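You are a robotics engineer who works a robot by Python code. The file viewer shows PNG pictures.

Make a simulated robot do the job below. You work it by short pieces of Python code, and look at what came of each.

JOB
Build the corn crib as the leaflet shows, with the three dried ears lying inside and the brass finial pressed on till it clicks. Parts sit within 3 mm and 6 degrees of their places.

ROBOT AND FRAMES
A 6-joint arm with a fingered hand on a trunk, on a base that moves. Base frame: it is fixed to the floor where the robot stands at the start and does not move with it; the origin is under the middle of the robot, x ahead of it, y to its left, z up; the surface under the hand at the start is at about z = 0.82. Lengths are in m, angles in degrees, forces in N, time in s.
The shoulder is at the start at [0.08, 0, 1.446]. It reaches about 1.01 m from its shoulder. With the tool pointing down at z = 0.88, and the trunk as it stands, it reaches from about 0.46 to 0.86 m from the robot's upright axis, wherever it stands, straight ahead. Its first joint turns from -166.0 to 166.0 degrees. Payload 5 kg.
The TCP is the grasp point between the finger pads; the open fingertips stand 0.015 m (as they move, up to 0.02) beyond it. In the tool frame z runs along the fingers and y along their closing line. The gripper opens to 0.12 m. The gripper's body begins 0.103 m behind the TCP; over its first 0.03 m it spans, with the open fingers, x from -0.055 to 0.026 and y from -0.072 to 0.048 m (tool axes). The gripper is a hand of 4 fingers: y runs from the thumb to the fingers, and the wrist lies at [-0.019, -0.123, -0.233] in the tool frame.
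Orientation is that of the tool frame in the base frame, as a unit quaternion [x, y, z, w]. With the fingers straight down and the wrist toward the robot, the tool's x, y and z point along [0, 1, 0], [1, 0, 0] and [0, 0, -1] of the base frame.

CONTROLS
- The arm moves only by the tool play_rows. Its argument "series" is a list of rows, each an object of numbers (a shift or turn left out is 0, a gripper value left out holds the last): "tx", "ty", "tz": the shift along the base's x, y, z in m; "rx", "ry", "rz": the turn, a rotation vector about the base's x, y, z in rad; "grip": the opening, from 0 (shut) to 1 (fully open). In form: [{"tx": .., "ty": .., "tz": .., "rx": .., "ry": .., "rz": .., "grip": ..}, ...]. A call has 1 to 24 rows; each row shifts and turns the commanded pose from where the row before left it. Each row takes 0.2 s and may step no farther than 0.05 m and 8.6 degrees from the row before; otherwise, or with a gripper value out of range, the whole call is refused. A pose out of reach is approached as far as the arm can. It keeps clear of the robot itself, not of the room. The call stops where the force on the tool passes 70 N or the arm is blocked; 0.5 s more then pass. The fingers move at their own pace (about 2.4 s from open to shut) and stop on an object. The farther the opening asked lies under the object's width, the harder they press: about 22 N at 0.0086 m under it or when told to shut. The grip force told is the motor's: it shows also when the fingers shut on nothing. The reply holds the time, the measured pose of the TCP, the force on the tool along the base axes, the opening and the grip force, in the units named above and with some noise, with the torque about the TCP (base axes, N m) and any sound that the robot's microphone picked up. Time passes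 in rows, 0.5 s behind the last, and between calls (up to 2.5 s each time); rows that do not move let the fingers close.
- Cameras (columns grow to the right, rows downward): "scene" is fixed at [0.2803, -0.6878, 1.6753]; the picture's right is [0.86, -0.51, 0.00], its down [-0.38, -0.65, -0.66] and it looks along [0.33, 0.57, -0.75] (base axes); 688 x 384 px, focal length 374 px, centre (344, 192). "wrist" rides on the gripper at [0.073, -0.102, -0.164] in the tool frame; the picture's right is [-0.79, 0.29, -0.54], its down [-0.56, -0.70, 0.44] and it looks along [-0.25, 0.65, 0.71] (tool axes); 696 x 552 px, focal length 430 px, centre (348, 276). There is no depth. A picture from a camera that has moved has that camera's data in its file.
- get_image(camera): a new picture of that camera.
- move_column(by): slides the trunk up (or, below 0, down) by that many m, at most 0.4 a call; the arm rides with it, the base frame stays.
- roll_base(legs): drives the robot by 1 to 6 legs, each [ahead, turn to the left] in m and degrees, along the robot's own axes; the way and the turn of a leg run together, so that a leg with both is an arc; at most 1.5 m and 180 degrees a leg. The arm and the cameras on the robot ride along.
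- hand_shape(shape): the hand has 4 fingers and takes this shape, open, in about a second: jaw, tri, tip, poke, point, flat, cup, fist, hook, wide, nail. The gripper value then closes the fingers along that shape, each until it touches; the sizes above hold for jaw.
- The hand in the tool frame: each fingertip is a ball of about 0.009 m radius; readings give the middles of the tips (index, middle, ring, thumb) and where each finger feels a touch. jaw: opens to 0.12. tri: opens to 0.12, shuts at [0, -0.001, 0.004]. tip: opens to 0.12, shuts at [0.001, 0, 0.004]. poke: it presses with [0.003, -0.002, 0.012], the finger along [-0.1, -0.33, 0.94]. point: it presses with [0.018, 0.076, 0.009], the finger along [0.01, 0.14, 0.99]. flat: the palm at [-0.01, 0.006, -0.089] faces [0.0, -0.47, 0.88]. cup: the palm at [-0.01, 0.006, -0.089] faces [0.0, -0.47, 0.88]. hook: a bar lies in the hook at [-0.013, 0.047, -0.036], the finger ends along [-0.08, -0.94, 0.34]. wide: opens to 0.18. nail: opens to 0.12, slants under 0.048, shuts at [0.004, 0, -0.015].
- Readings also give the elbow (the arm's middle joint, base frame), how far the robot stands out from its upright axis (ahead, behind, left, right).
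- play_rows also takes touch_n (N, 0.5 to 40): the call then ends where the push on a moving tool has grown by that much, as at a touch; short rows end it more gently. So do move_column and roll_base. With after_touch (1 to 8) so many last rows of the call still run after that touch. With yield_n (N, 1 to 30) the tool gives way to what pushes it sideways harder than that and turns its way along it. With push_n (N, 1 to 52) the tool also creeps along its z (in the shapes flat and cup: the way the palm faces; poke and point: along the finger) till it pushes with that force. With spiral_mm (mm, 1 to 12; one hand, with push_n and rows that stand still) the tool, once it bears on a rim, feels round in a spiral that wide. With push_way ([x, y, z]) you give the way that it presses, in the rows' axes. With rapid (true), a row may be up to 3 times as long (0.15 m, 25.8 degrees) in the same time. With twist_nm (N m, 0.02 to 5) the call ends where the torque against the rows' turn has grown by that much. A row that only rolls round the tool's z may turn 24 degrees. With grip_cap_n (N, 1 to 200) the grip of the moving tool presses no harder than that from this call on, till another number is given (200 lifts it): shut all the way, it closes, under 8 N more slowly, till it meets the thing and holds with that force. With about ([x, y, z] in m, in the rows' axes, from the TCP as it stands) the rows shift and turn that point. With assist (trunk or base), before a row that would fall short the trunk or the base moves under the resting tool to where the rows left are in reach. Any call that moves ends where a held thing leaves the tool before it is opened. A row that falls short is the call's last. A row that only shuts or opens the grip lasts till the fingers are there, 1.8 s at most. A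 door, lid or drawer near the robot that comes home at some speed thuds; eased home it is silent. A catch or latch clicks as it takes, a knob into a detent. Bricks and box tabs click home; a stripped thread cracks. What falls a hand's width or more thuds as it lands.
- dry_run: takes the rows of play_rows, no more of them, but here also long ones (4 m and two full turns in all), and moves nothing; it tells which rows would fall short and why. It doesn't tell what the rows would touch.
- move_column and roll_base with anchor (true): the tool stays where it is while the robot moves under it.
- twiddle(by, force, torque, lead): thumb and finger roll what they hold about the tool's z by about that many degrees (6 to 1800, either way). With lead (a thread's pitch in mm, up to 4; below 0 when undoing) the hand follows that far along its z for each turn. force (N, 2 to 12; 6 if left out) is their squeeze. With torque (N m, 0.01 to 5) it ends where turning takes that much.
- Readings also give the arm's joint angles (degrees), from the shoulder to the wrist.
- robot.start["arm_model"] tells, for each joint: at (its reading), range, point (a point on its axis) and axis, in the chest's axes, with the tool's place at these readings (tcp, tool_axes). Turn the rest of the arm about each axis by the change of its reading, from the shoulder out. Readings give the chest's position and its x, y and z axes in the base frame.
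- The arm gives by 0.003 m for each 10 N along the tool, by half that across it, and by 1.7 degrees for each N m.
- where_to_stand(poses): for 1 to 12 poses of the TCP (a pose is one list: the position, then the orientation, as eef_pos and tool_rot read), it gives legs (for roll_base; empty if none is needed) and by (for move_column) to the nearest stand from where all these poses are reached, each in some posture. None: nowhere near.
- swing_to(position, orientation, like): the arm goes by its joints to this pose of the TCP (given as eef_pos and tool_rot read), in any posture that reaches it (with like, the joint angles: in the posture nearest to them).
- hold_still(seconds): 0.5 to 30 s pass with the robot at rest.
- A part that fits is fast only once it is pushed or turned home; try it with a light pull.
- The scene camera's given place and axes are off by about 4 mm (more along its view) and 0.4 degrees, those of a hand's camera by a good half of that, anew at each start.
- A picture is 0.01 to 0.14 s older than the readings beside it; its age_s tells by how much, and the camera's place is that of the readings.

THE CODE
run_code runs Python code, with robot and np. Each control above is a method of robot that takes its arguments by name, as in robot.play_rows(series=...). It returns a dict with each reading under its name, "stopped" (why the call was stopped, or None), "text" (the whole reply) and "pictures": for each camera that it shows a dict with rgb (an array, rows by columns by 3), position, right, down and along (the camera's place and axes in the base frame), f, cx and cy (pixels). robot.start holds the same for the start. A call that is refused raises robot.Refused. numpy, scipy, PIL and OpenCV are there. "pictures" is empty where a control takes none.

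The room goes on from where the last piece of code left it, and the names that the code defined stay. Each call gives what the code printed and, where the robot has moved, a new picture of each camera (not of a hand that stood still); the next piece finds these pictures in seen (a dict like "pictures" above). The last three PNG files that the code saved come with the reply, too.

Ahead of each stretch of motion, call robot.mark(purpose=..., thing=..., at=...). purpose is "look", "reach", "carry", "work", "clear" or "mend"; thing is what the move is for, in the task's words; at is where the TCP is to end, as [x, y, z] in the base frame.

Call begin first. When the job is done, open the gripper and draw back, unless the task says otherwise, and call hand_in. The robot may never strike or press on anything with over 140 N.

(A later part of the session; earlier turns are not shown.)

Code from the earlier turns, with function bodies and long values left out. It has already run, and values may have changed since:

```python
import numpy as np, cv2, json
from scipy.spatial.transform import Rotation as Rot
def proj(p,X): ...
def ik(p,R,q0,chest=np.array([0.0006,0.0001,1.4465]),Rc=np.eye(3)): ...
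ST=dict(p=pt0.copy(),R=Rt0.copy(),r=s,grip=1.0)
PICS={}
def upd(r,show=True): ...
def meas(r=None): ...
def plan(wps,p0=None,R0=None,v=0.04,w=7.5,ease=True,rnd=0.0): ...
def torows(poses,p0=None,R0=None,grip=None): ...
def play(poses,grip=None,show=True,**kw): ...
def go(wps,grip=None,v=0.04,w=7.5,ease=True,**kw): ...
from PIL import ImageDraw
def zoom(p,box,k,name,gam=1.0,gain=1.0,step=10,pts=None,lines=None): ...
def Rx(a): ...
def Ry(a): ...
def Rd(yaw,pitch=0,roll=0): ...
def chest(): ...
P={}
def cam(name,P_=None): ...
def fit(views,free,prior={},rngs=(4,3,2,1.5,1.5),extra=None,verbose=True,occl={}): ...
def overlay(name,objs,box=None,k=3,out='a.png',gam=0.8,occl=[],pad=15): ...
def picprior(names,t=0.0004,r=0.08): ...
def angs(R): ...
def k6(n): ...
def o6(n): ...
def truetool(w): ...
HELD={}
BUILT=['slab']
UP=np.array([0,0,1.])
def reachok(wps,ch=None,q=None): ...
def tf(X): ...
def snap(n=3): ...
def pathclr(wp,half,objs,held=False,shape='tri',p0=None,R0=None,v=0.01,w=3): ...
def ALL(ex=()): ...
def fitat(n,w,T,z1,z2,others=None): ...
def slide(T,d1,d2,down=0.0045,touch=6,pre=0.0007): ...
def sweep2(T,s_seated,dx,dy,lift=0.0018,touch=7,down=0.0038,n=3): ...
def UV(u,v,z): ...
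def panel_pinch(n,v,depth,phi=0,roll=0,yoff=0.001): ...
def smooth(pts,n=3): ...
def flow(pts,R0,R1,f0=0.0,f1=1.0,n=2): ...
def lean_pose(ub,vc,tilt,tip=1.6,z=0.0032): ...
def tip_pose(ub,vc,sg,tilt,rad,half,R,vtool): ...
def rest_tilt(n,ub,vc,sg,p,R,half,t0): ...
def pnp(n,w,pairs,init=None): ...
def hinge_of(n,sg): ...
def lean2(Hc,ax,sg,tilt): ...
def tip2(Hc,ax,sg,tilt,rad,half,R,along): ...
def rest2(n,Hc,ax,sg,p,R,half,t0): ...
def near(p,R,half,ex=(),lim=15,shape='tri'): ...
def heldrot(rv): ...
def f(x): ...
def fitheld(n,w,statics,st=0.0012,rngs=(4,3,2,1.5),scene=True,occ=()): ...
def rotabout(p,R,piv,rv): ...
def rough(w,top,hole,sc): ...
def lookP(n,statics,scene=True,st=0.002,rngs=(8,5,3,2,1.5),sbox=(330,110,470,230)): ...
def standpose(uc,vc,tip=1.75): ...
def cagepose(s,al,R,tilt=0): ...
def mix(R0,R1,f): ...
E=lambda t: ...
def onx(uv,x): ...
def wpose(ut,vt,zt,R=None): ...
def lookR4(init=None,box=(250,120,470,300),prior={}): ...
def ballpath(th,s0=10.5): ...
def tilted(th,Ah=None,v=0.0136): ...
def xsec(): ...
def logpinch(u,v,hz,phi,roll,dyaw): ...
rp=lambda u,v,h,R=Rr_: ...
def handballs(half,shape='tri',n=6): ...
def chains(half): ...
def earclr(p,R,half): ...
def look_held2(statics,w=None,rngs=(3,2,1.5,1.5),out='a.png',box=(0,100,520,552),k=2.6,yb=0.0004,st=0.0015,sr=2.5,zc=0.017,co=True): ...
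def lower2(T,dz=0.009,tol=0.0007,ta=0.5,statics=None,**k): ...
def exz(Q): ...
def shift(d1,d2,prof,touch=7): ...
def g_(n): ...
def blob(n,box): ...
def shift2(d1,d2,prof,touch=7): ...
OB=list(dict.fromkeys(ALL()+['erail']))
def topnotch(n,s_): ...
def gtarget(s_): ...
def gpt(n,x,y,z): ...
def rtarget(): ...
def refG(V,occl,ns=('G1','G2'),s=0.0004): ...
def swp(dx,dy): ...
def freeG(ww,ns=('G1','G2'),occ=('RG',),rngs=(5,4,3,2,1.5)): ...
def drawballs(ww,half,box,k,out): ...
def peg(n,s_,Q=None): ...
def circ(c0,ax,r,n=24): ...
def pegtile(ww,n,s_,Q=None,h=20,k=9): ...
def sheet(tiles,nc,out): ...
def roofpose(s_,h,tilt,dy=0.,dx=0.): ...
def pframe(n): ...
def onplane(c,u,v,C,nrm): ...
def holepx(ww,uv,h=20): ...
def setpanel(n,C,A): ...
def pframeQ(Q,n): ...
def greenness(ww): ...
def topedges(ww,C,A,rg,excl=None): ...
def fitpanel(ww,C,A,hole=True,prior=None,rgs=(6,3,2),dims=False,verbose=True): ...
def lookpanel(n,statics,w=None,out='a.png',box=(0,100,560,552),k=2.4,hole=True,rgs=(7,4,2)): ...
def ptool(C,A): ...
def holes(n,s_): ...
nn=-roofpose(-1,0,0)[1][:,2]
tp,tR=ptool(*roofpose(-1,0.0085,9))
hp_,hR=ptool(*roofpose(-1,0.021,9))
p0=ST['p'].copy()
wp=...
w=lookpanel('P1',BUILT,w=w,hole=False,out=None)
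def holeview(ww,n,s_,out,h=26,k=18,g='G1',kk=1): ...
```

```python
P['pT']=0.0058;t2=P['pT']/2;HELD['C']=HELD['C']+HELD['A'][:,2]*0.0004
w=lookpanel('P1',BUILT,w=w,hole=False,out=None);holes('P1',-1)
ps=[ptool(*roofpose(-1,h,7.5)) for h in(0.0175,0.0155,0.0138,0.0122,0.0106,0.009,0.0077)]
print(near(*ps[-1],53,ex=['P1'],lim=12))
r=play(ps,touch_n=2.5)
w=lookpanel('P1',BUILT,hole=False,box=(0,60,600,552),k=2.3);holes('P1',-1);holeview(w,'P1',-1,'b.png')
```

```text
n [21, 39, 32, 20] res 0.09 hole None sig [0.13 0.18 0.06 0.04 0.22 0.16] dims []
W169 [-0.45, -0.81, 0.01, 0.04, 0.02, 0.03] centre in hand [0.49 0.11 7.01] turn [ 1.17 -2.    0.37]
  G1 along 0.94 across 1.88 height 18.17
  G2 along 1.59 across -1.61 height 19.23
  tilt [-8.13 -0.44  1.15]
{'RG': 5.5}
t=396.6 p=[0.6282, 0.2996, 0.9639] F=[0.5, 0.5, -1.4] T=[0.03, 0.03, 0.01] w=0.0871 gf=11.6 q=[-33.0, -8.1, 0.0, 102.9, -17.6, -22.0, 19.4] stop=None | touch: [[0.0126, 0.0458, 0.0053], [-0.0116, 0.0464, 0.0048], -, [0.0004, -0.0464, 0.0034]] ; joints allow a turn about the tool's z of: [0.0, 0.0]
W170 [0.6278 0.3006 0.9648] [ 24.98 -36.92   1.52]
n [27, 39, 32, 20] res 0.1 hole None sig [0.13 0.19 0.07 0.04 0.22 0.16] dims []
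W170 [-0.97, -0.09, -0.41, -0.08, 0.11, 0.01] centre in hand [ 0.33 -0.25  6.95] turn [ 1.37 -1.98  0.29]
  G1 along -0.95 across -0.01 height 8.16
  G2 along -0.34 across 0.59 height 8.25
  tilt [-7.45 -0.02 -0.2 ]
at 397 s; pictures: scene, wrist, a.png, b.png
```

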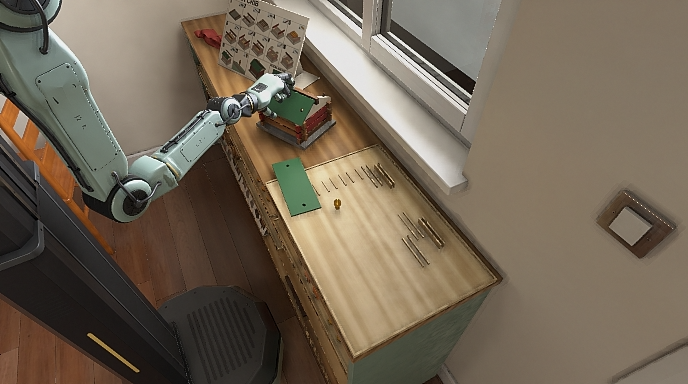

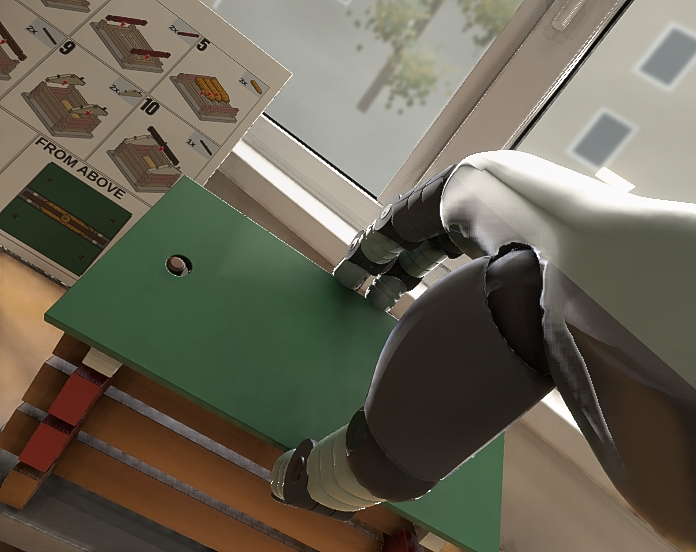

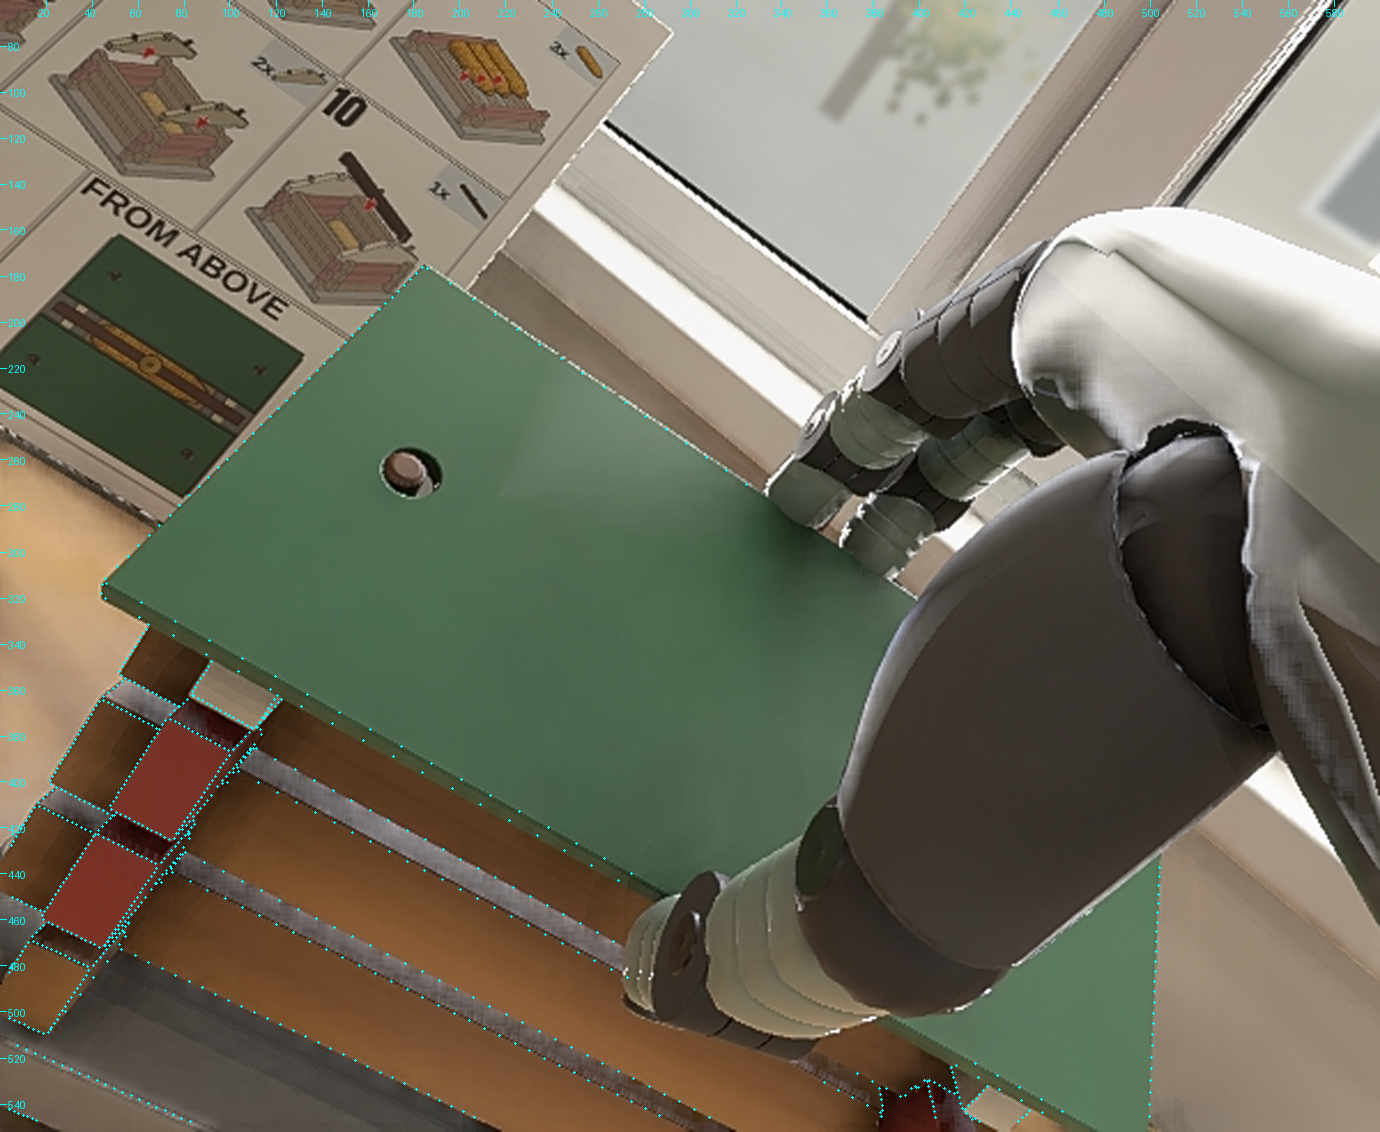

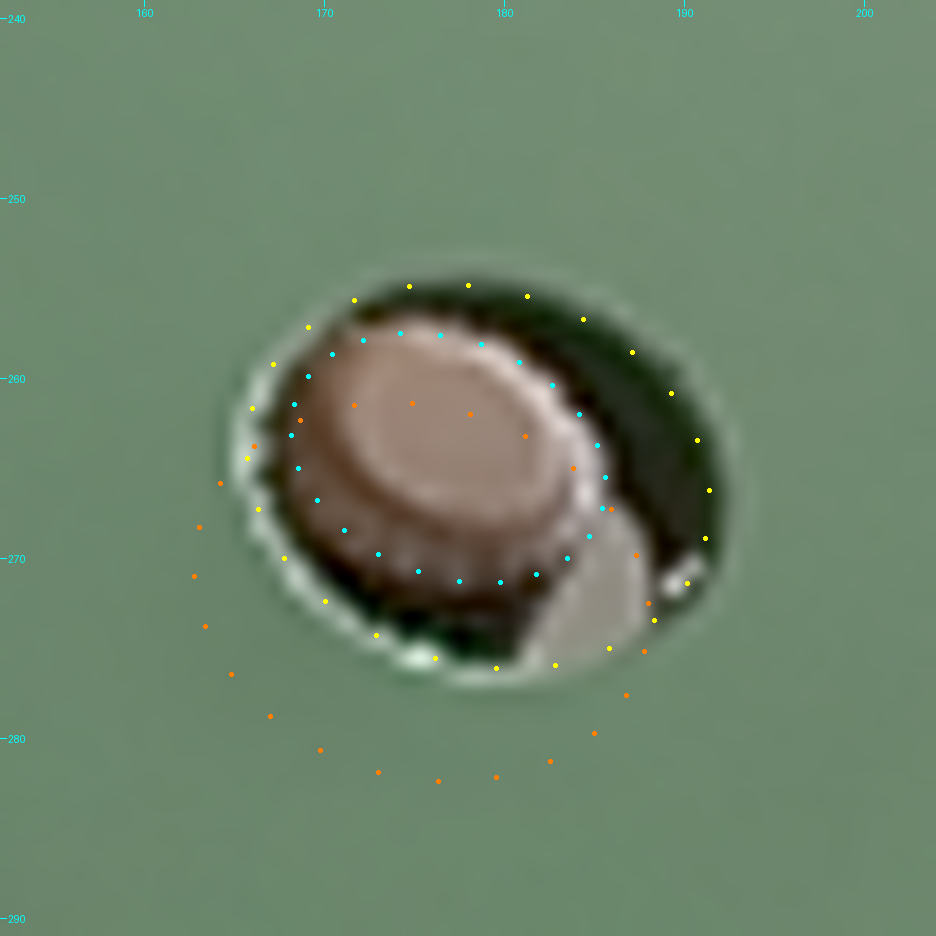

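```python
p1,R1=ptool(*roofpose(-1,0.006,7.5,dy=0.0006));print(near(p1,R1,53,ex=['P1'],lim=12),near(p1,R1,61,ex=['P1'],lim=12))
r=play([(0.5*(ST['p']+p1),mix(ST['R'],R1,0.5)),(p1,R1)],touch_n=2.5)
p1,R1=ST['p'].copy(),ST['R'].copy();e_=p1-R1[:,2]*0.03+UP*0.005
robot.mark(purpose='clear',thing='green roof panel',at=e_.tolist())
r=play([(p1,R1)],grip=0.86);print(r['fingertips'])
w=snap();ST['p'],ST['R']=truetool(w)
fit({w:BUILT},k6(w),picprior([w],0.001,0.15),rngs=(5,3,2),occl={w:['P1']},verbose=False)
C,A=roofpose(-1,0,0,dx=-0.0016);setpanel('P1',C,A);C,A=fitpanel(w,C,A,hole=False);setpanel('P1',C,A);holes('P1',-1);overlay(w,BUILT+['P1'],box=(0,60,600,552),k=2.3)
```

```text
{'RG': 3.9} {'RG': 3.2}
t=397.4 p=[0.6283, 0.3025, 0.9622] F=[-0.7, -0.5, -0.4] T=[-0.01, 0.0, -0.03] w=0.0862 gf=11.5 q=[-33.2, -8.0, 0.0, 102.4, -18.7, -21.7, 20.6] stop=None | touch: [[0.0118, 0.0461, 0.005], [-0.0114, 0.046, 0.0054], -, [-0.001, -0.0462, 0.0043]] ; joints allow a turn about the tool's z of: [0.0, 0.0]
t=398.8 p=[0.6282, 0.3026, 0.9623] F=[-0.2, 0.8, 0.5] T=[0.02, 0.03, -0.03] w=0.1026 gf=0.2 q=[-33.2, -8.0, 0.0, 102.4, -18.5, -21.7, 20.4] stop=None | mean force: [-0.09, 0.05, -0.2] ; joints allow a turn about the tool's z of: [0.0, 0.0]
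[[0.0108, 0.0606, 0.0055], [-0.0107, 0.061, 0.0051], [-0.0326, -0.0093, -0.0673], [-0.0005, -0.0622, 0.003]]
W171 [0.6278 0.3025 0.9628] [ 24.93 -37.01   1.56]
n [42, 38, 32, 16] res 0.05 hole None sig [0.13 0.16 0.07 0.05 0.14 0.13] dims []
  G1 along 0.04 across -2.10 height 1.36
  G2 along 0.66 across -0.90 height 0.51
  tilt [-0.03  0.28 -0.4 ]
at 399 s; pictures: scene, wrist, a.png
```

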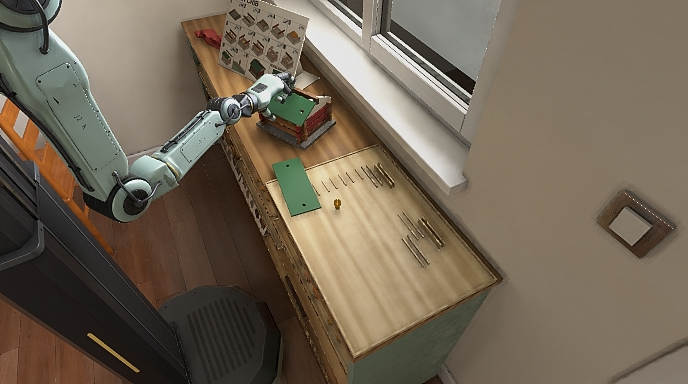

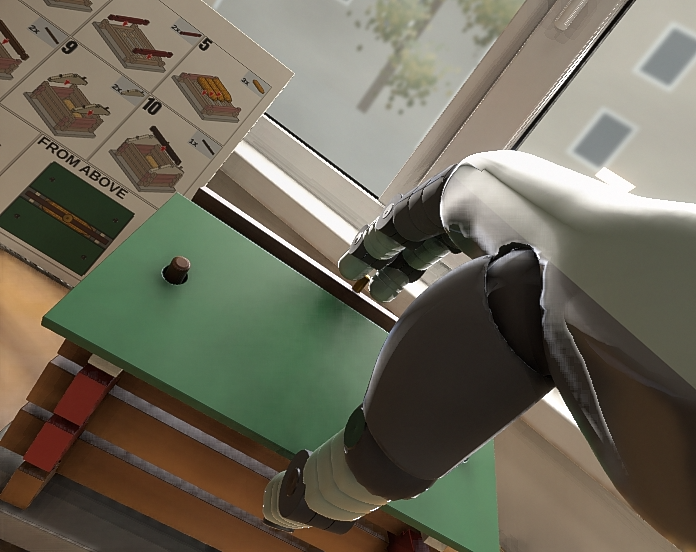

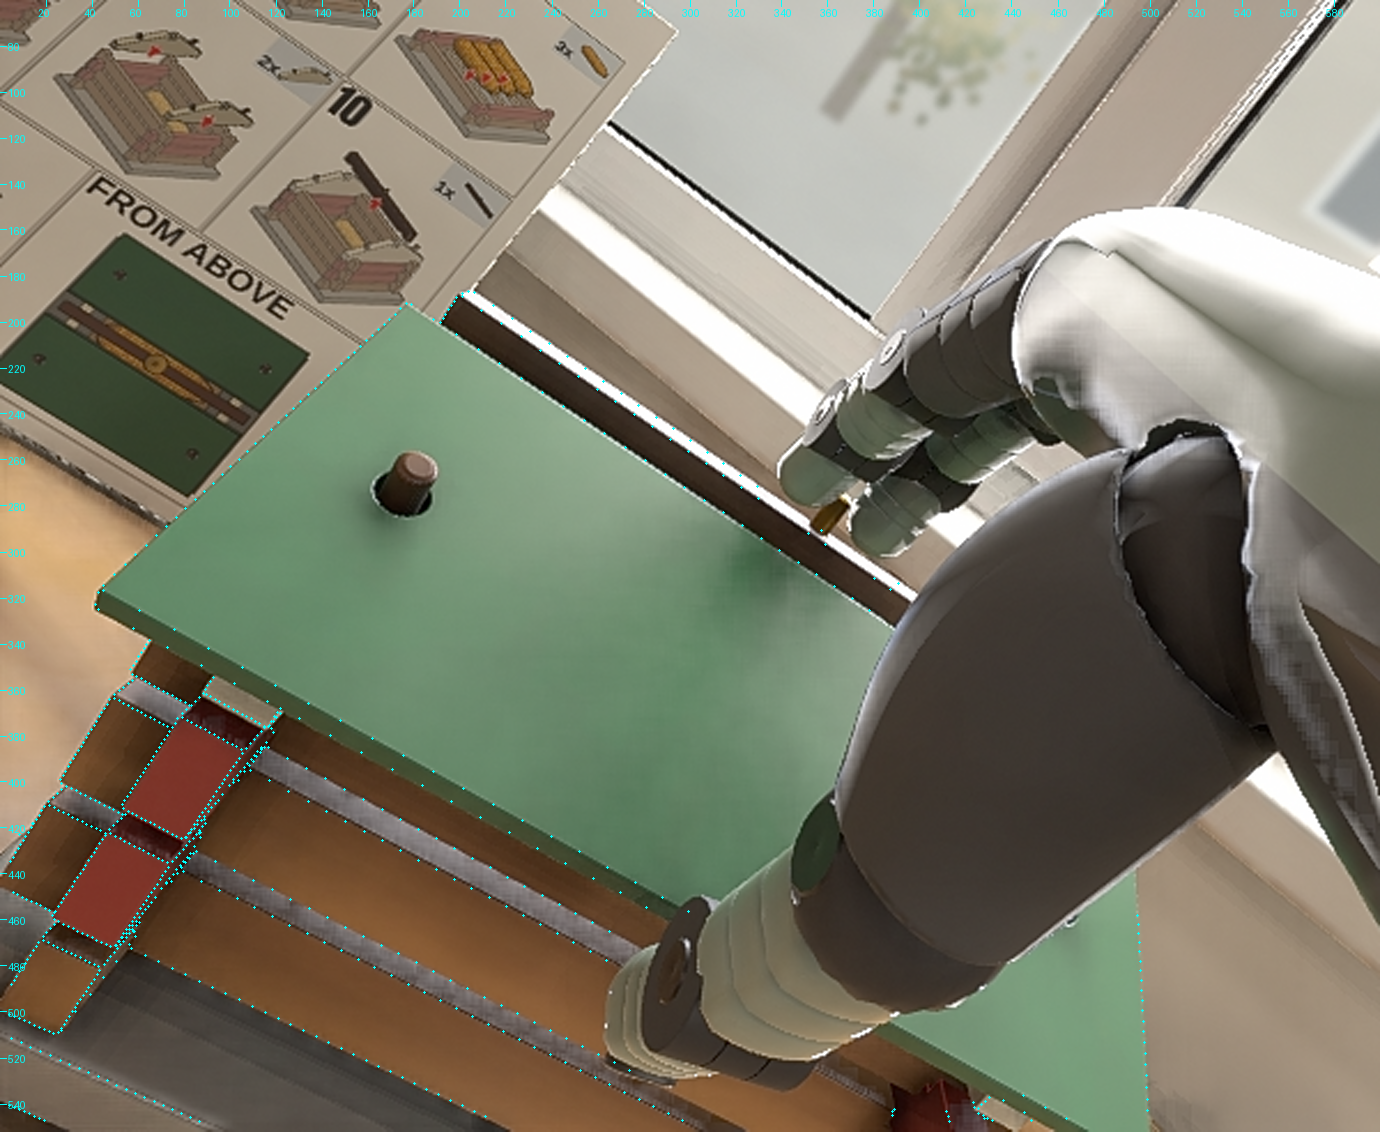

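```python
BUILT.append('P1')
P['P2.z']-=0.0004
C,A=pframe('P2');print(tf(C),angs(A))
for off in(0.014,0.018,0.022):
    gR=Rd(angs(A)[0],-0.5,0.0);gp=np.r_[(C+A[:,0]*off)[:2],0.8425];print(off,tf(gp).round(4),near(gp,gR,61,lim=12),near(gp,gR,53,ex=['P2'],lim=12),'top z',(C+A[:,0]*off)[2]+P['pT']/2)
off=0.019;gp=np.r_[(C+A[:,0]*off)[:2],0.8425];DZ=0.14;hv=gp+UP*0.026;p0=ST['p'].copy();R0=ST['R'].copy()
wpA=[(p0-R0[:,2]*0.012+UP*0.003,R0)]+flow([p0-R0[:,2]*0.012+UP*0.003,p0-R0[:,2]*0.045+UP*0.005,np.r_[0.565,0.17,hv[2]+DZ],hv+UP*DZ],R0,gR,0.15,1.0)
ok=reachok(wpA);o=pathclr(wpA,61,OB)
HE=dict(HELD);HELD['C']=np.array([-off,0,0.008]);HELD['A']=Ry(-1.6)
tp,tR=ptool(*roofpose(1,0.0075,7.5));hp_,hR=ptool(*roofpose(1,0.021,7.5));nf=-roofpose(1,0,0)[1][:,2];q0=gp+UP*0.027
wpB=flow([q0,q0+[0.015,0,0.10],np.r_[0.63,0.15,1.035],np.r_[0.715,0.31,1.04],hp_+nf*0.018,hp_],gR,hR,0.15,0.85)
allw=wpA+[(gp+UP*DZ,gR)]+[(p+UP*DZ,R) for p,R in wpB]+[(tp+UP*DZ,tR)]
print(reachok(allw));rows=torows(plan(allw,v=0.06,w=12));print(len(rows));r=robot.dry_run(series=rows[:24]);print(r['text'][:600])
```

```text
[0.5455 0.0803 0.8342] [-8.6   0.08  1.6 ]
0.014 [0.5469 0.0943 0.8425] {'P2': 5.1, 'floor': -1.5, 'table': 2.9, 'rim': 6.0, 'erail': 7.9} {'floor': -1.6, 'table': 2.7, 'erail': 6.2} top z 0.8374700465500805
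0.018 [0.5473 0.0982 0.8425] {'P2': 5.1, 'floor': -1.5, 'table': 2.9, 'rim': 6.4, 'erail': 11.4} {'floor': -1.6, 'table': 2.7, 'erail': 10.1} top z 0.8375815940856364
0.022 [0.5476 0.1022 0.8425] {'P2': 5.1, 'floor': -1.5, 'table': 2.9, 'rim': 6.7} {'floor': -1.6, 'table': 2.7, 'rim': 11.8} top z 0.8376931416211923
ik err 0.0 qmin [-34. -15. 105. -18. -88.  16.] qmax [-14.  -9. 132. -14. -24.  22.] end [-14.  -9. 132. -14. -88.  19.]
hand {'P1': (4.0, 0.0), 'RG': (9.4, 0.0)}
ik err 0.0562 qmin [ -34.  -15.   30.  -18. -115.    5.] qmax [-14.  68. 138.   1. -24.  22.] end [-30.  63.  36.   1. -98.   7.]
False
16
would fall short: row 9, 10, 11, 12, 13, 14, 15, 16 (row 9: joint 5 at its end (1 is at the shoulder); short by 0.009 m and 1.0 degrees; another posture of the arm reaches the last pose; with assist the robot looks for a place from which the rows are in reach)
fingertips at the last pose, as now bent (base frame): [[0.773, 0.398, 1.065], [0.782, 0.378, 1.064], [0.778, 0.35, 1.163], [0.687, 0.348, 1.138]]
at 399 s; pictures: scene, wrist
```

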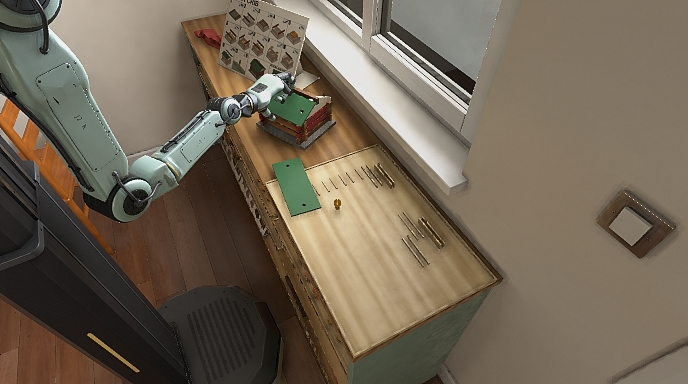

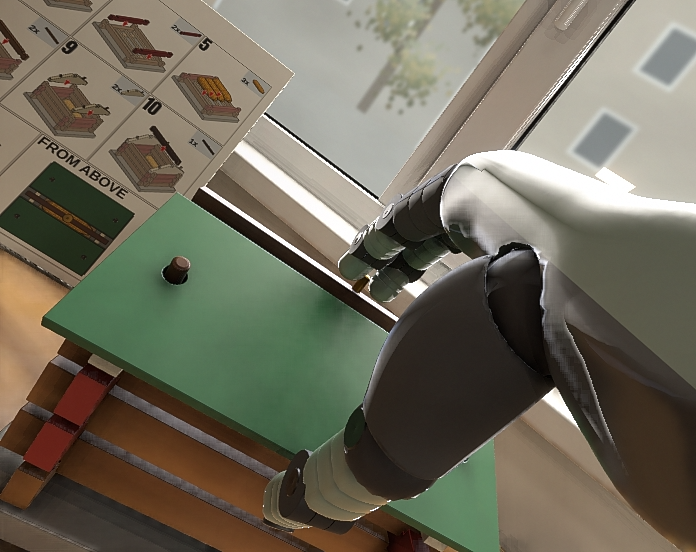

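```python
c_,Rc=chest();print(c_)
pts=np.array(smooth([q0,q0+[0.015,0,0.10],np.r_[0.63,0.15,1.025],np.r_[0.715,0.31,1.03],hp_+nf*0.018,hp_],2))
for DZ in(0.10,0.12,0.14):
    print('DZ',DZ)
    for p in list(pts[::3])+[hp_,tp]:
        yaw=-8+32*np.clip((p[1]-0.05)/0.25,0,1);o=[]
        for pit in(-10,0,10,20,28,35.6):
            q,e=ik(p,Rd(yaw,pit),np.array([-25,20,90,0,-90,5.]),c_-UP*DZ,Rc);o.append('%4.0f/%3.0f%s'%(q[4],q[2],'!' if e>0.001 else ' '))
        print(p.round(3),' '.join(o))
```

```text
[ 0.0717 -0.0002  1.4956]
DZ 0.1
[0.552 0.071 0.87 ]  -66/128   -81/127   -93/124  -104/118  -111/113  -115/107!
[0.578 0.086 0.974]  -86/138  -100/135  -112/130  -115/124! -115/118! -115/111!
[0.622 0.142 1.015]  -93/133  -105/129  -115/123  -115/116! -115/108! -115/ 99!
[0.687 0.257 1.028]  -89/117   -99/111  -108/104  -114/ 94  -115/ 84! -115/ 70!
[0.727 0.335 1.016]  -81/102   -91/ 96   -98/ 87  -104/ 75  -106/ 64  -106/ 50 
[0.745 0.372 0.992]  -75/ 93   -84/ 86   -91/ 76   -96/ 63   -96/ 49   -91/ 24 
[0.74  0.373 0.977]  -73/ 92   -83/ 86   -90/ 76   -94/ 63   -95/ 49   -89/ 24 
[0.735 0.371 0.965]  -72/ 93   -82/ 86   -89/ 77   -94/ 64   -95/ 50   -91/ 28 
DZ 0.12
[0.552 0.071 0.87 ]  -70/131   -84/129   -97/126  -108/121  -115/115  -115/109!
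[0.578 0.086 0.974]  -90/140  -104/137  -115/131  -115/125! -115/119! -115/113!
[0.622 0.142 1.015]  -96/135  -109/130  -115/124! -115/117! -115/109! -115/100!
[0.687 0.257 1.028]  -92/118  -102/112  -111/105  -115/ 95! -115/ 83! -115/ 68!
[0.727 0.335 1.016]  -84/103   -93/ 97  -101/ 88  -106/ 76  -108/ 65  -109/ 51 
[0.745 0.372 0.992]  -78/ 95   -87/ 87   -94/ 78   -98/ 65   -99/ 51   -95/ 28 
[0.74  0.373 0.977]  -76/ 94   -85/ 87   -92/ 77   -97/ 65   -98/ 51   -93/ 29 
[0.735 0.371 0.965]  -75/ 94   -84/ 88   -92/ 78   -96/ 66   -98/ 52   -95/ 32 
DZ 0.14
[0.552 0.071 0.87 ]  -73/133   -88/132  -101/128  -111/123  -115/117! -115/111!
[0.578 0.086 0.974]  -94/142  -108/138  -115/133! -115/127! -115/121! -115/114!
[0.622 0.142 1.015] -100/136  -112/131  -115/125! -115/118! -115/111! -115/101!
[0.687 0.257 1.028]  -95/119  -105/113  -113/105  -115/ 95! -115/ 83! -115/ 65!
[0.727 0.335 1.016]  -87/105   -96/ 98  -103/ 88  -108/ 77  -111/ 66  -111/ 53 
[0.745 0.372 0.992]  -80/ 96   -89/ 89   -96/ 79  -100/ 66  -101/ 52   -98/ 31 
[0.74  0.373 0.977]  -79/ 96   -88/ 88   -95/ 79   -99/ 66  -100/ 52   -97/ 32 
[0.735 0.371 0.965]  -78/ 96   -87/ 89   -94/ 80   -99/ 67  -100/ 54   -98/ 35
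at 399 s; pictures: none, as the robot has not moved
```

```python
def carryB(q0,gR,hp_,hR):
    pts=np.array(smooth([q0,q0+[0.02,0,0.10],np.r_[0.635,0.15,1.028],np.r_[0.722,0.31,1.035],hp_+nf*0.02,hp_],2));y0,p0_,r0=angs(gR);y1,p1_,r1=angs(hR);o=[]
    for p in pts[1:]:
        fy=np.clip((p[1]-0.08)/0.22,0,1);pit=np.interp(p[1],[0.07,0.09,0.16,0.26,0.335,0.368],[p0_,-3,-3,10,26,p1_]);o.append((p,Rd(y0+(y1-y0)*fy,pit,r0+(r1-r0)*fy)))
    o[-1]=(hp_,hR);return o
DZ=0.11;off=0.017;gp=np.r_[(C+A[:,0]*off)[:2],0.8425];hv=gp+UP*0.026;HELD['C']=np.array([-off,0,0.008])
tp,tR=ptool(*roofpose(1,0.0075,7.5));hp_,hR=ptool(*roofpose(1,0.021,7.5));q0=gp+UP*0.027
wpA=[(p0-R0[:,2]*0.012+UP*0.002,R0)]+flow([p0-R0[:,2]*0.012+UP*0.002,p0-R0[:,2]*0.045+UP*0.005,np.r_[0.565,0.18,hv[2]+DZ+0.015],hv+UP*DZ],R0,gR,0.15,1.0)
o=pathclr(wpA,61,OB);wpB=carryB(q0,gR,hp_,hR)
allw=wpA+[(gp+UP*DZ,gR)]+[(p+UP*DZ,R) for p,R in wpB]+[(tp+UP*DZ,tR)]
ok=reachok(allw);rows=torows(plan(allw,v=0.042,w=8));print(len(rows));r=robot.dry_run(series=rows[:24]);print(r['text'][:400])
if ok and r['text'].startswith('every') and len(rows)<=24:
    robot.mark(purpose='reach',thing='green roof panel',at=gp.tolist());go(wpA,v=0.025,w=5)
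    w=snap()
```

```text
hand {'P1': (4.3, 0.0), 'RG': (9.3, 0.0)}
ik err 0.0 qmin [ -34.  -16.   23.  -18. -110.    3.] qmax [-13.  69. 136.   1. -23.  23.] end [-30.  63.  31.   1. -93.   7.]
22
every row is in reach
fingertips at the last pose, as now bent (base frame): [[0.774, 0.396, 1.035], [0.782, 0.376, 1.034], [0.778, 0.348, 1.133], [0.688, 0.346, 1.108]]
t=401.8 p=[0.5532, 0.067, 0.9775] F=[0.2, -0.3, 0.3] T=[-0.04, 0.01, 0.0] w=0.1027 gf=0.2 q=[-13.1, -10.7, 0.0, 128.1, -12.7, -82.1, 19.6] stop=None | joints allow a turn about the tool's z of: [60.0, -100.0]
W172 [0.5529 0.0678 0.9783] [-8.72 -0.37  0.5 ]
at 402 s; pictures: scene, wrist
```

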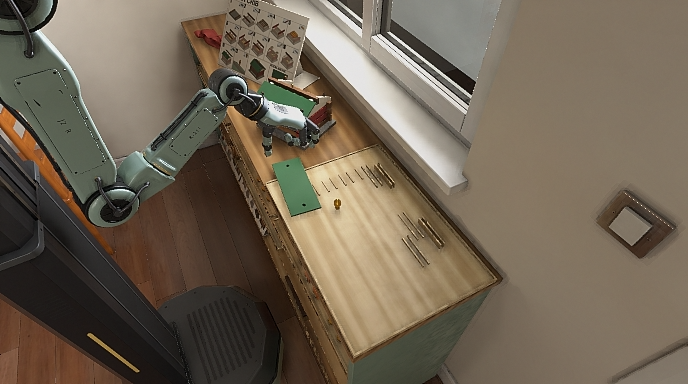

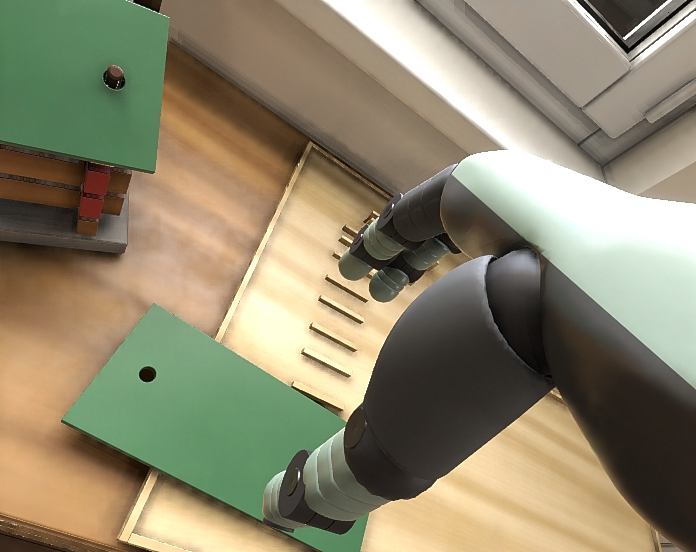

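```python
r=robot.move_column(by=-DZ);upd(r,True)
w=snap();fit({w:['slab','B5','B2','R2','R4']},k6(w),picprior([w],0.001,0.15),rngs=(5,3,2),verbose=False) if False else None
ST['p'],ST['R']=truetool(w);C,A=pframe('P2');C,A=fitpanel(w,C,A);print(tf(C),angs(A),(C-ST['p'])@ST['R']*1000);Ps2={k:P[k] for k in o6('P2')};setpanel('P2',C,A)
overlay(w,['P2'],box=(0,0,696,552),k=2)
```

```text
t=403.7 p=[0.5538, 0.0667, 0.8696] F=[0.7, 0.3, -0.1] T=[0.0, -0.04, -0.03] w=0.1027 gf=0.1 q=[-13.2, -10.7, 0.0, 128.1, -12.9, -82.2, 19.6] stop=None | 
W173 [0.5532 0.0673 0.8693] [-8.55 -0.51  0.29]
n [39, 29, 32, 13] res 0.05 hole [0.11 0.15] sig [0.13 0.04 0.21 0.18 0.18 0.09] dims []
[0.5462 0.0805 0.8355] [-8.58 -0.04  1.74] [-15.8012  -1.5891  33.7878]
at 404 s; pictures: scene, wrist, a.png
```

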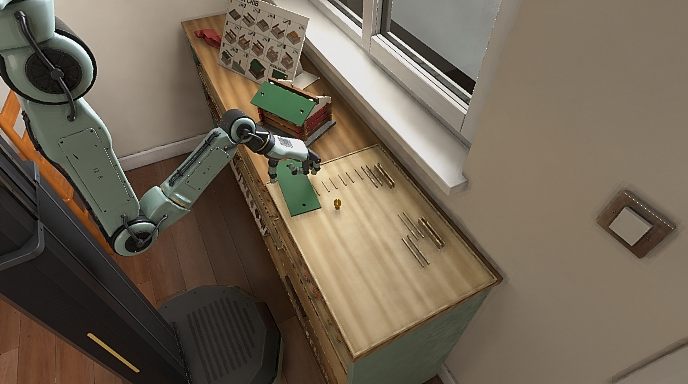

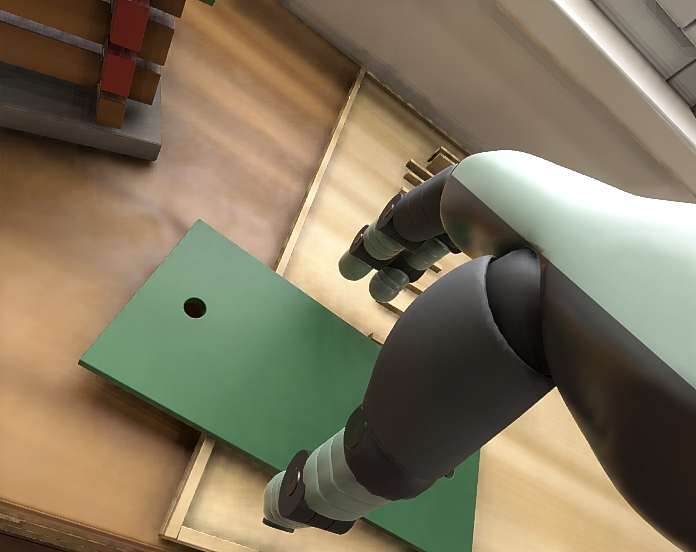

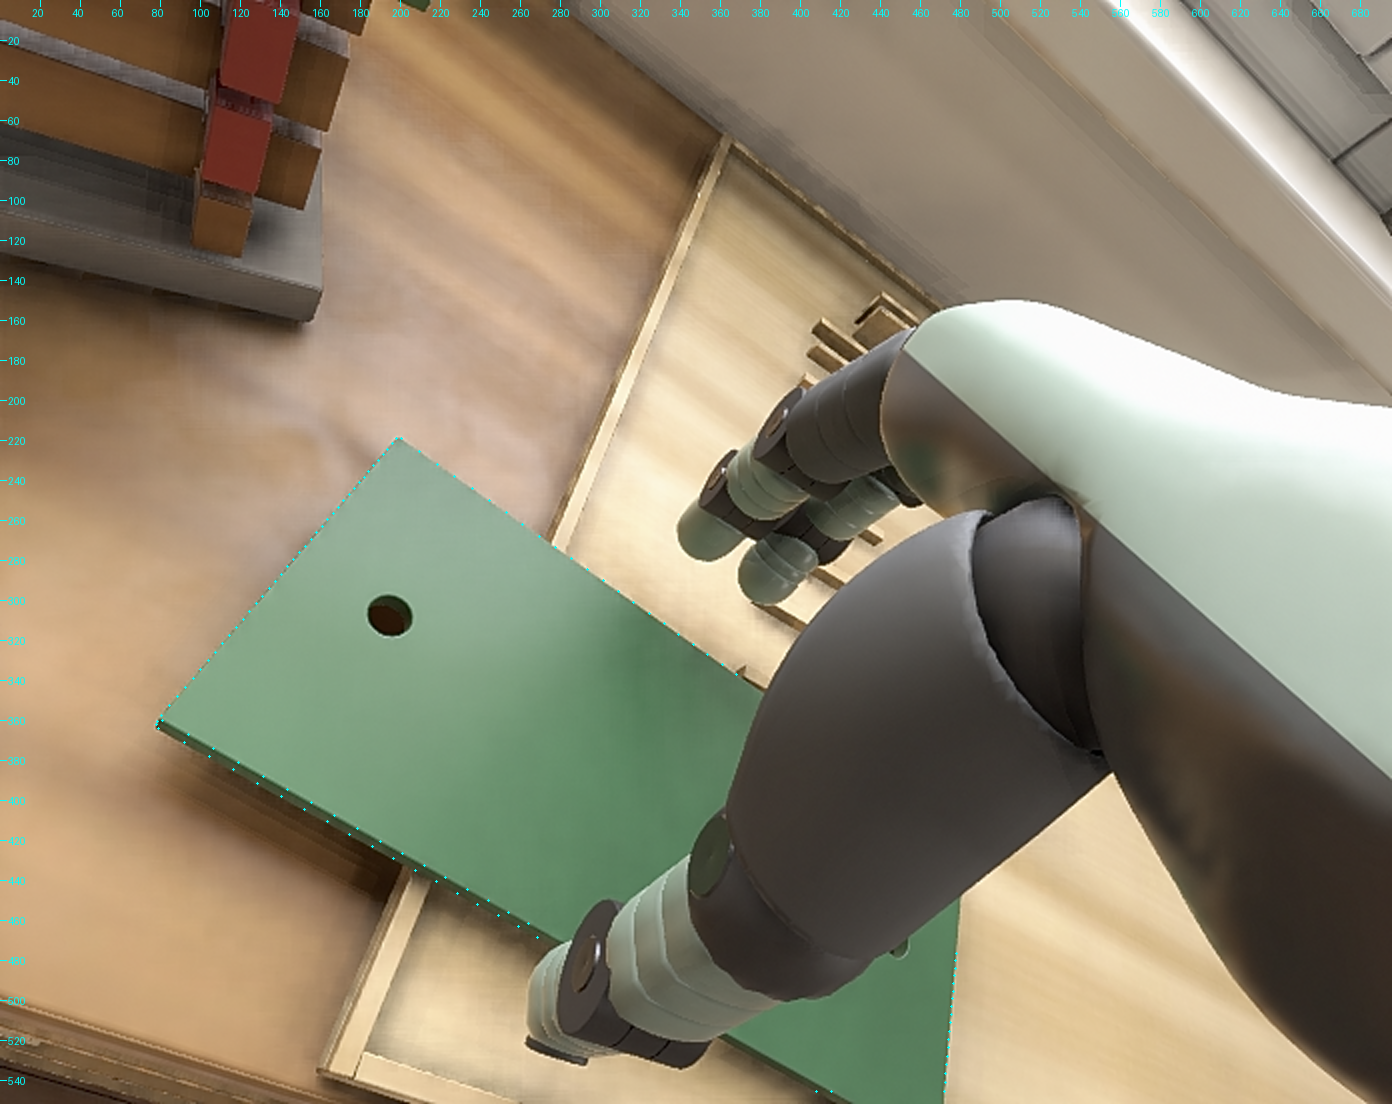

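```python
gR=Rd(angs(A)[0],-0.5,0.3);gp=np.r_[(C+A[:,0]*0.0165)[:2],0.8415]
ps=plan([(gp+UP*0.005,gR)],v=0.005,ease=False)+[(gp+UP*z,gR) for z in(0.003,0.0015,0)]
r=play(ps,touch_n=2.0);print((np.array(r['fingertips'])@meas(r)[1].T+meas(r)[0]).round(4))
```

```text
t=406.0 p=[0.5511, 0.0678, 0.843] F=[-0.2, -0.1, 1.8] T=[-0.01, -0.05, 0.0] w=0.1027 gf=0.0 q=[-13.6, -12.2, 0.0, 124.9, -13.3, -77.6, 21.0] stop=stopped in row 8: the force on the tool changed by as much as was asked; the commanded pose now lies on the row's line, as far along as the tool got | touch: [-, [-0.016, 0.0619, 0.0152], -, -] ; joints allow a turn about the tool's z of: [60.0, -100.0] ; stopped in row 8: the force on the tool changed by as much as was asked; the commanded pose now lies on the row's line, as far along as the tool got
[[0.6127 0.0694 0.8381]
 [0.6099 0.0481 0.8383]
 [0.5375 0.0363 0.9079]
 [0.4896 0.0766 0.8395]]
at 406 s; pictures: scene, wrist
```

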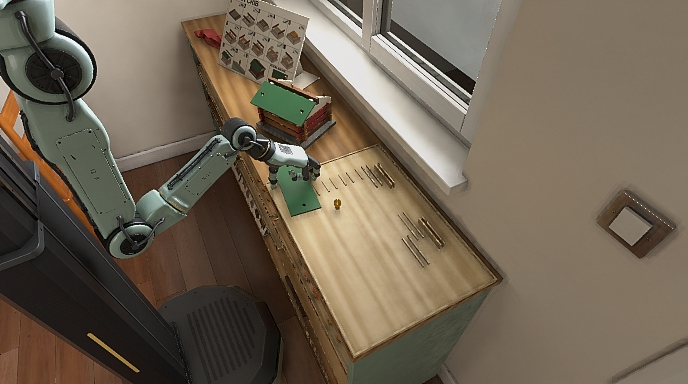

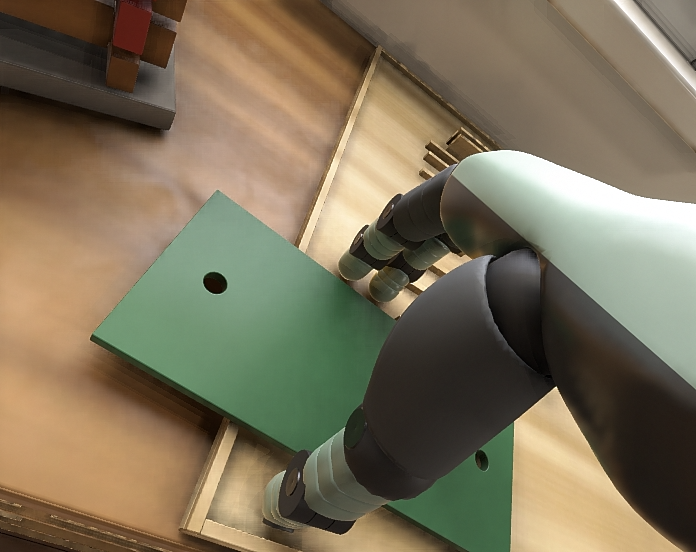

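```python
Rn=ST['R']@Rx(-0.6);pn=ST['p']+ST['R'][:,1]*0.0005-UP*0.0005
r=play([(pn,Rn),(pn,Rn)],grip=[None,0.55],grip_cap_n=12)
w=snap();p,R=truetool(w);C,A=pframe('P2');HELD['C']=(C-p)@R*[1,0,1];HELD['A']=R.T@A
w=lookpanel('P2',[],w=w);print(ST['r']['fingertips'])
```

```text
t=407.4 p=[0.5516, 0.0676, 0.8431] F=[-0.8, 0.1, 2.2] T=[0.0, 0.06, 0.0] w=0.0882 gf=12.1 q=[-13.7, -12.3, 0.0, 124.9, -13.7, -77.3, 21.1] stop=None | touch: [[0.0108, 0.0467, 0.0063], [-0.0113, 0.0465, 0.0053], -, [0.0004, -0.0463, 0.005]] ; joints allow a turn about the tool's z of: [60.0, -100.0]
W174 [0.5515 0.0684 0.8432] [-8.73 -0.81  0.15]
n [21, 34, 32, 23] res 0.08 hole [0.22 0.16] sig [0.13 0.04 0.17 0.13 0.15 0.05] dims []
Traceback (most recent call last):
  File "code284", line 4, in <module>
    w=lookpanel('P2',[],w=w);print(ST['r']['fingertips'])
  File "code273", line 9, in lookpanel
    print(w,[round(P[k_]*(1000 if '.t' in k_ else 1),2) for k_ in k6(w)],'centre in hand',(HELD['C']*1000).round(2),'turn',np.degrees(Rot.from_matrix(HELD['A']).as_rotvec()).round(2))
                   ~^^^^
KeyError: 'W174.tx'
at 407 s; pictures: scene, wrist
```

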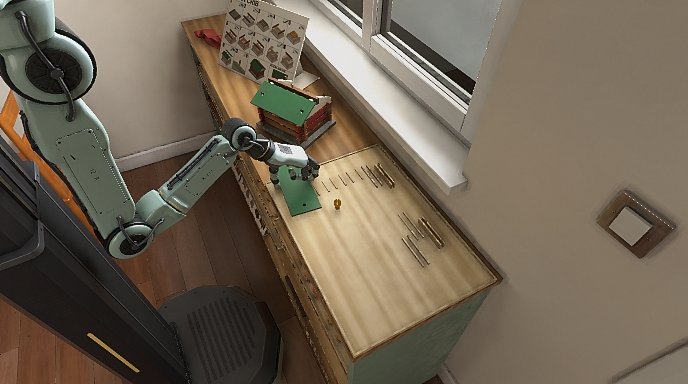

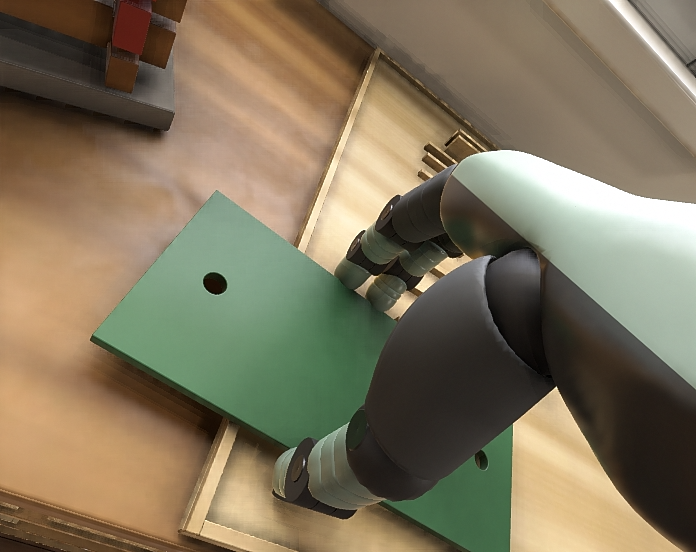

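```python
print((HELD['C']*1000).round(2),np.degrees(Rot.from_matrix(HELD['A']).as_rotvec()).round(2))
tp,tR=ptool(*roofpose(1,0.0075,7.5))
robot.mark(purpose='carry',thing='green roof panel',at=tp.tolist())
p0=ST['p'].copy();r=play([(p0+UP*z,ST['R']) for z in(0.004,0.012,0.02,0.027)])
w=lookpanel('P2',['slab','B5','R2'],hole=False)
tp,tR=ptool(*roofpose(1,0.0075,7.5));hp_,hR=ptool(*roofpose(1,0.022,7.5));wpB=carryB(ST['p'].copy(),ST['R'].copy(),hp_,hR)
ok=reachok(wpB+[(tp,tR)]);o=pathclr(wpB,53,[n for n in OB if n!='P2'],held=True);print(near(tp,tR,53,ex=['P2'],lim=30),near(tp,tR,61,ex=['P2'],lim=30))
rows=torows(plan(wpB+[(tp,tR)],v=0.03,w=5));print(len(rows));r=robot.dry_run(series=rows[:24]);print(r['text'][:300])
```

```text
[-16.53   0.36   8.66] [ 0.94  1.69 -0.17]
t=408.6 p=[0.5534, 0.0672, 0.8688] F=[0.6, 0.1, -0.7] T=[0.06, 0.01, -0.02] w=0.0877 gf=11.7 q=[-13.7, -11.0, 0.0, 128.4, -13.5, -81.7, 20.0] stop=None | touch: [[0.0107, 0.0475, 0.006], [-0.0115, 0.047, 0.006], -, [-0.0006, -0.0453, 0.0051]] ; joints allow a turn about the tool's z of: [60.0, -100.0]
W175 [0.5528 0.0676 0.8691] [-8.59 -0.86  0.21]
n [21, 33, 32, 23] res 0.07 hole None sig [0.15 0.04 0.19 0.14 0.16 0.06] dims []
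W175 [-0.87, -0.56, 0.38, 0.07, -0.02, -0.07] centre in hand [-16.33   0.26   8.81] turn [ 1.03  2.25 -0.14]
ik err 0.0 qmin [ -31.   -5.   27.  -15. -110.    1.] qmax [-13.  67. 135.  -2. -92.  17.] end [-31.  62.  34.  -2. -94.   6.]
hand {'RG': (19.0, 1.0)}
held {'G1': (17.2, 1.0), 'G2': (17.2, 1.0), 'RG': (23.4, 0.6), 'finial': (24.2, 0.02)}
{'B6': 19.9, 'P1': 28.0, 'RG': 5.1} {'B6': 26.1, 'P1': 24.8, 'RG': 5.3}
19
every row is in reach
fingertips at the last pose, as now bent (base frame): [[0.766, 0.394, 0.931], [0.776, 0.374, 0.932], [0.782, 0.357, 1.034], [0.691, 0.349, 0.992]]
at 409 s; pictures: scene, wrist, a.png
```

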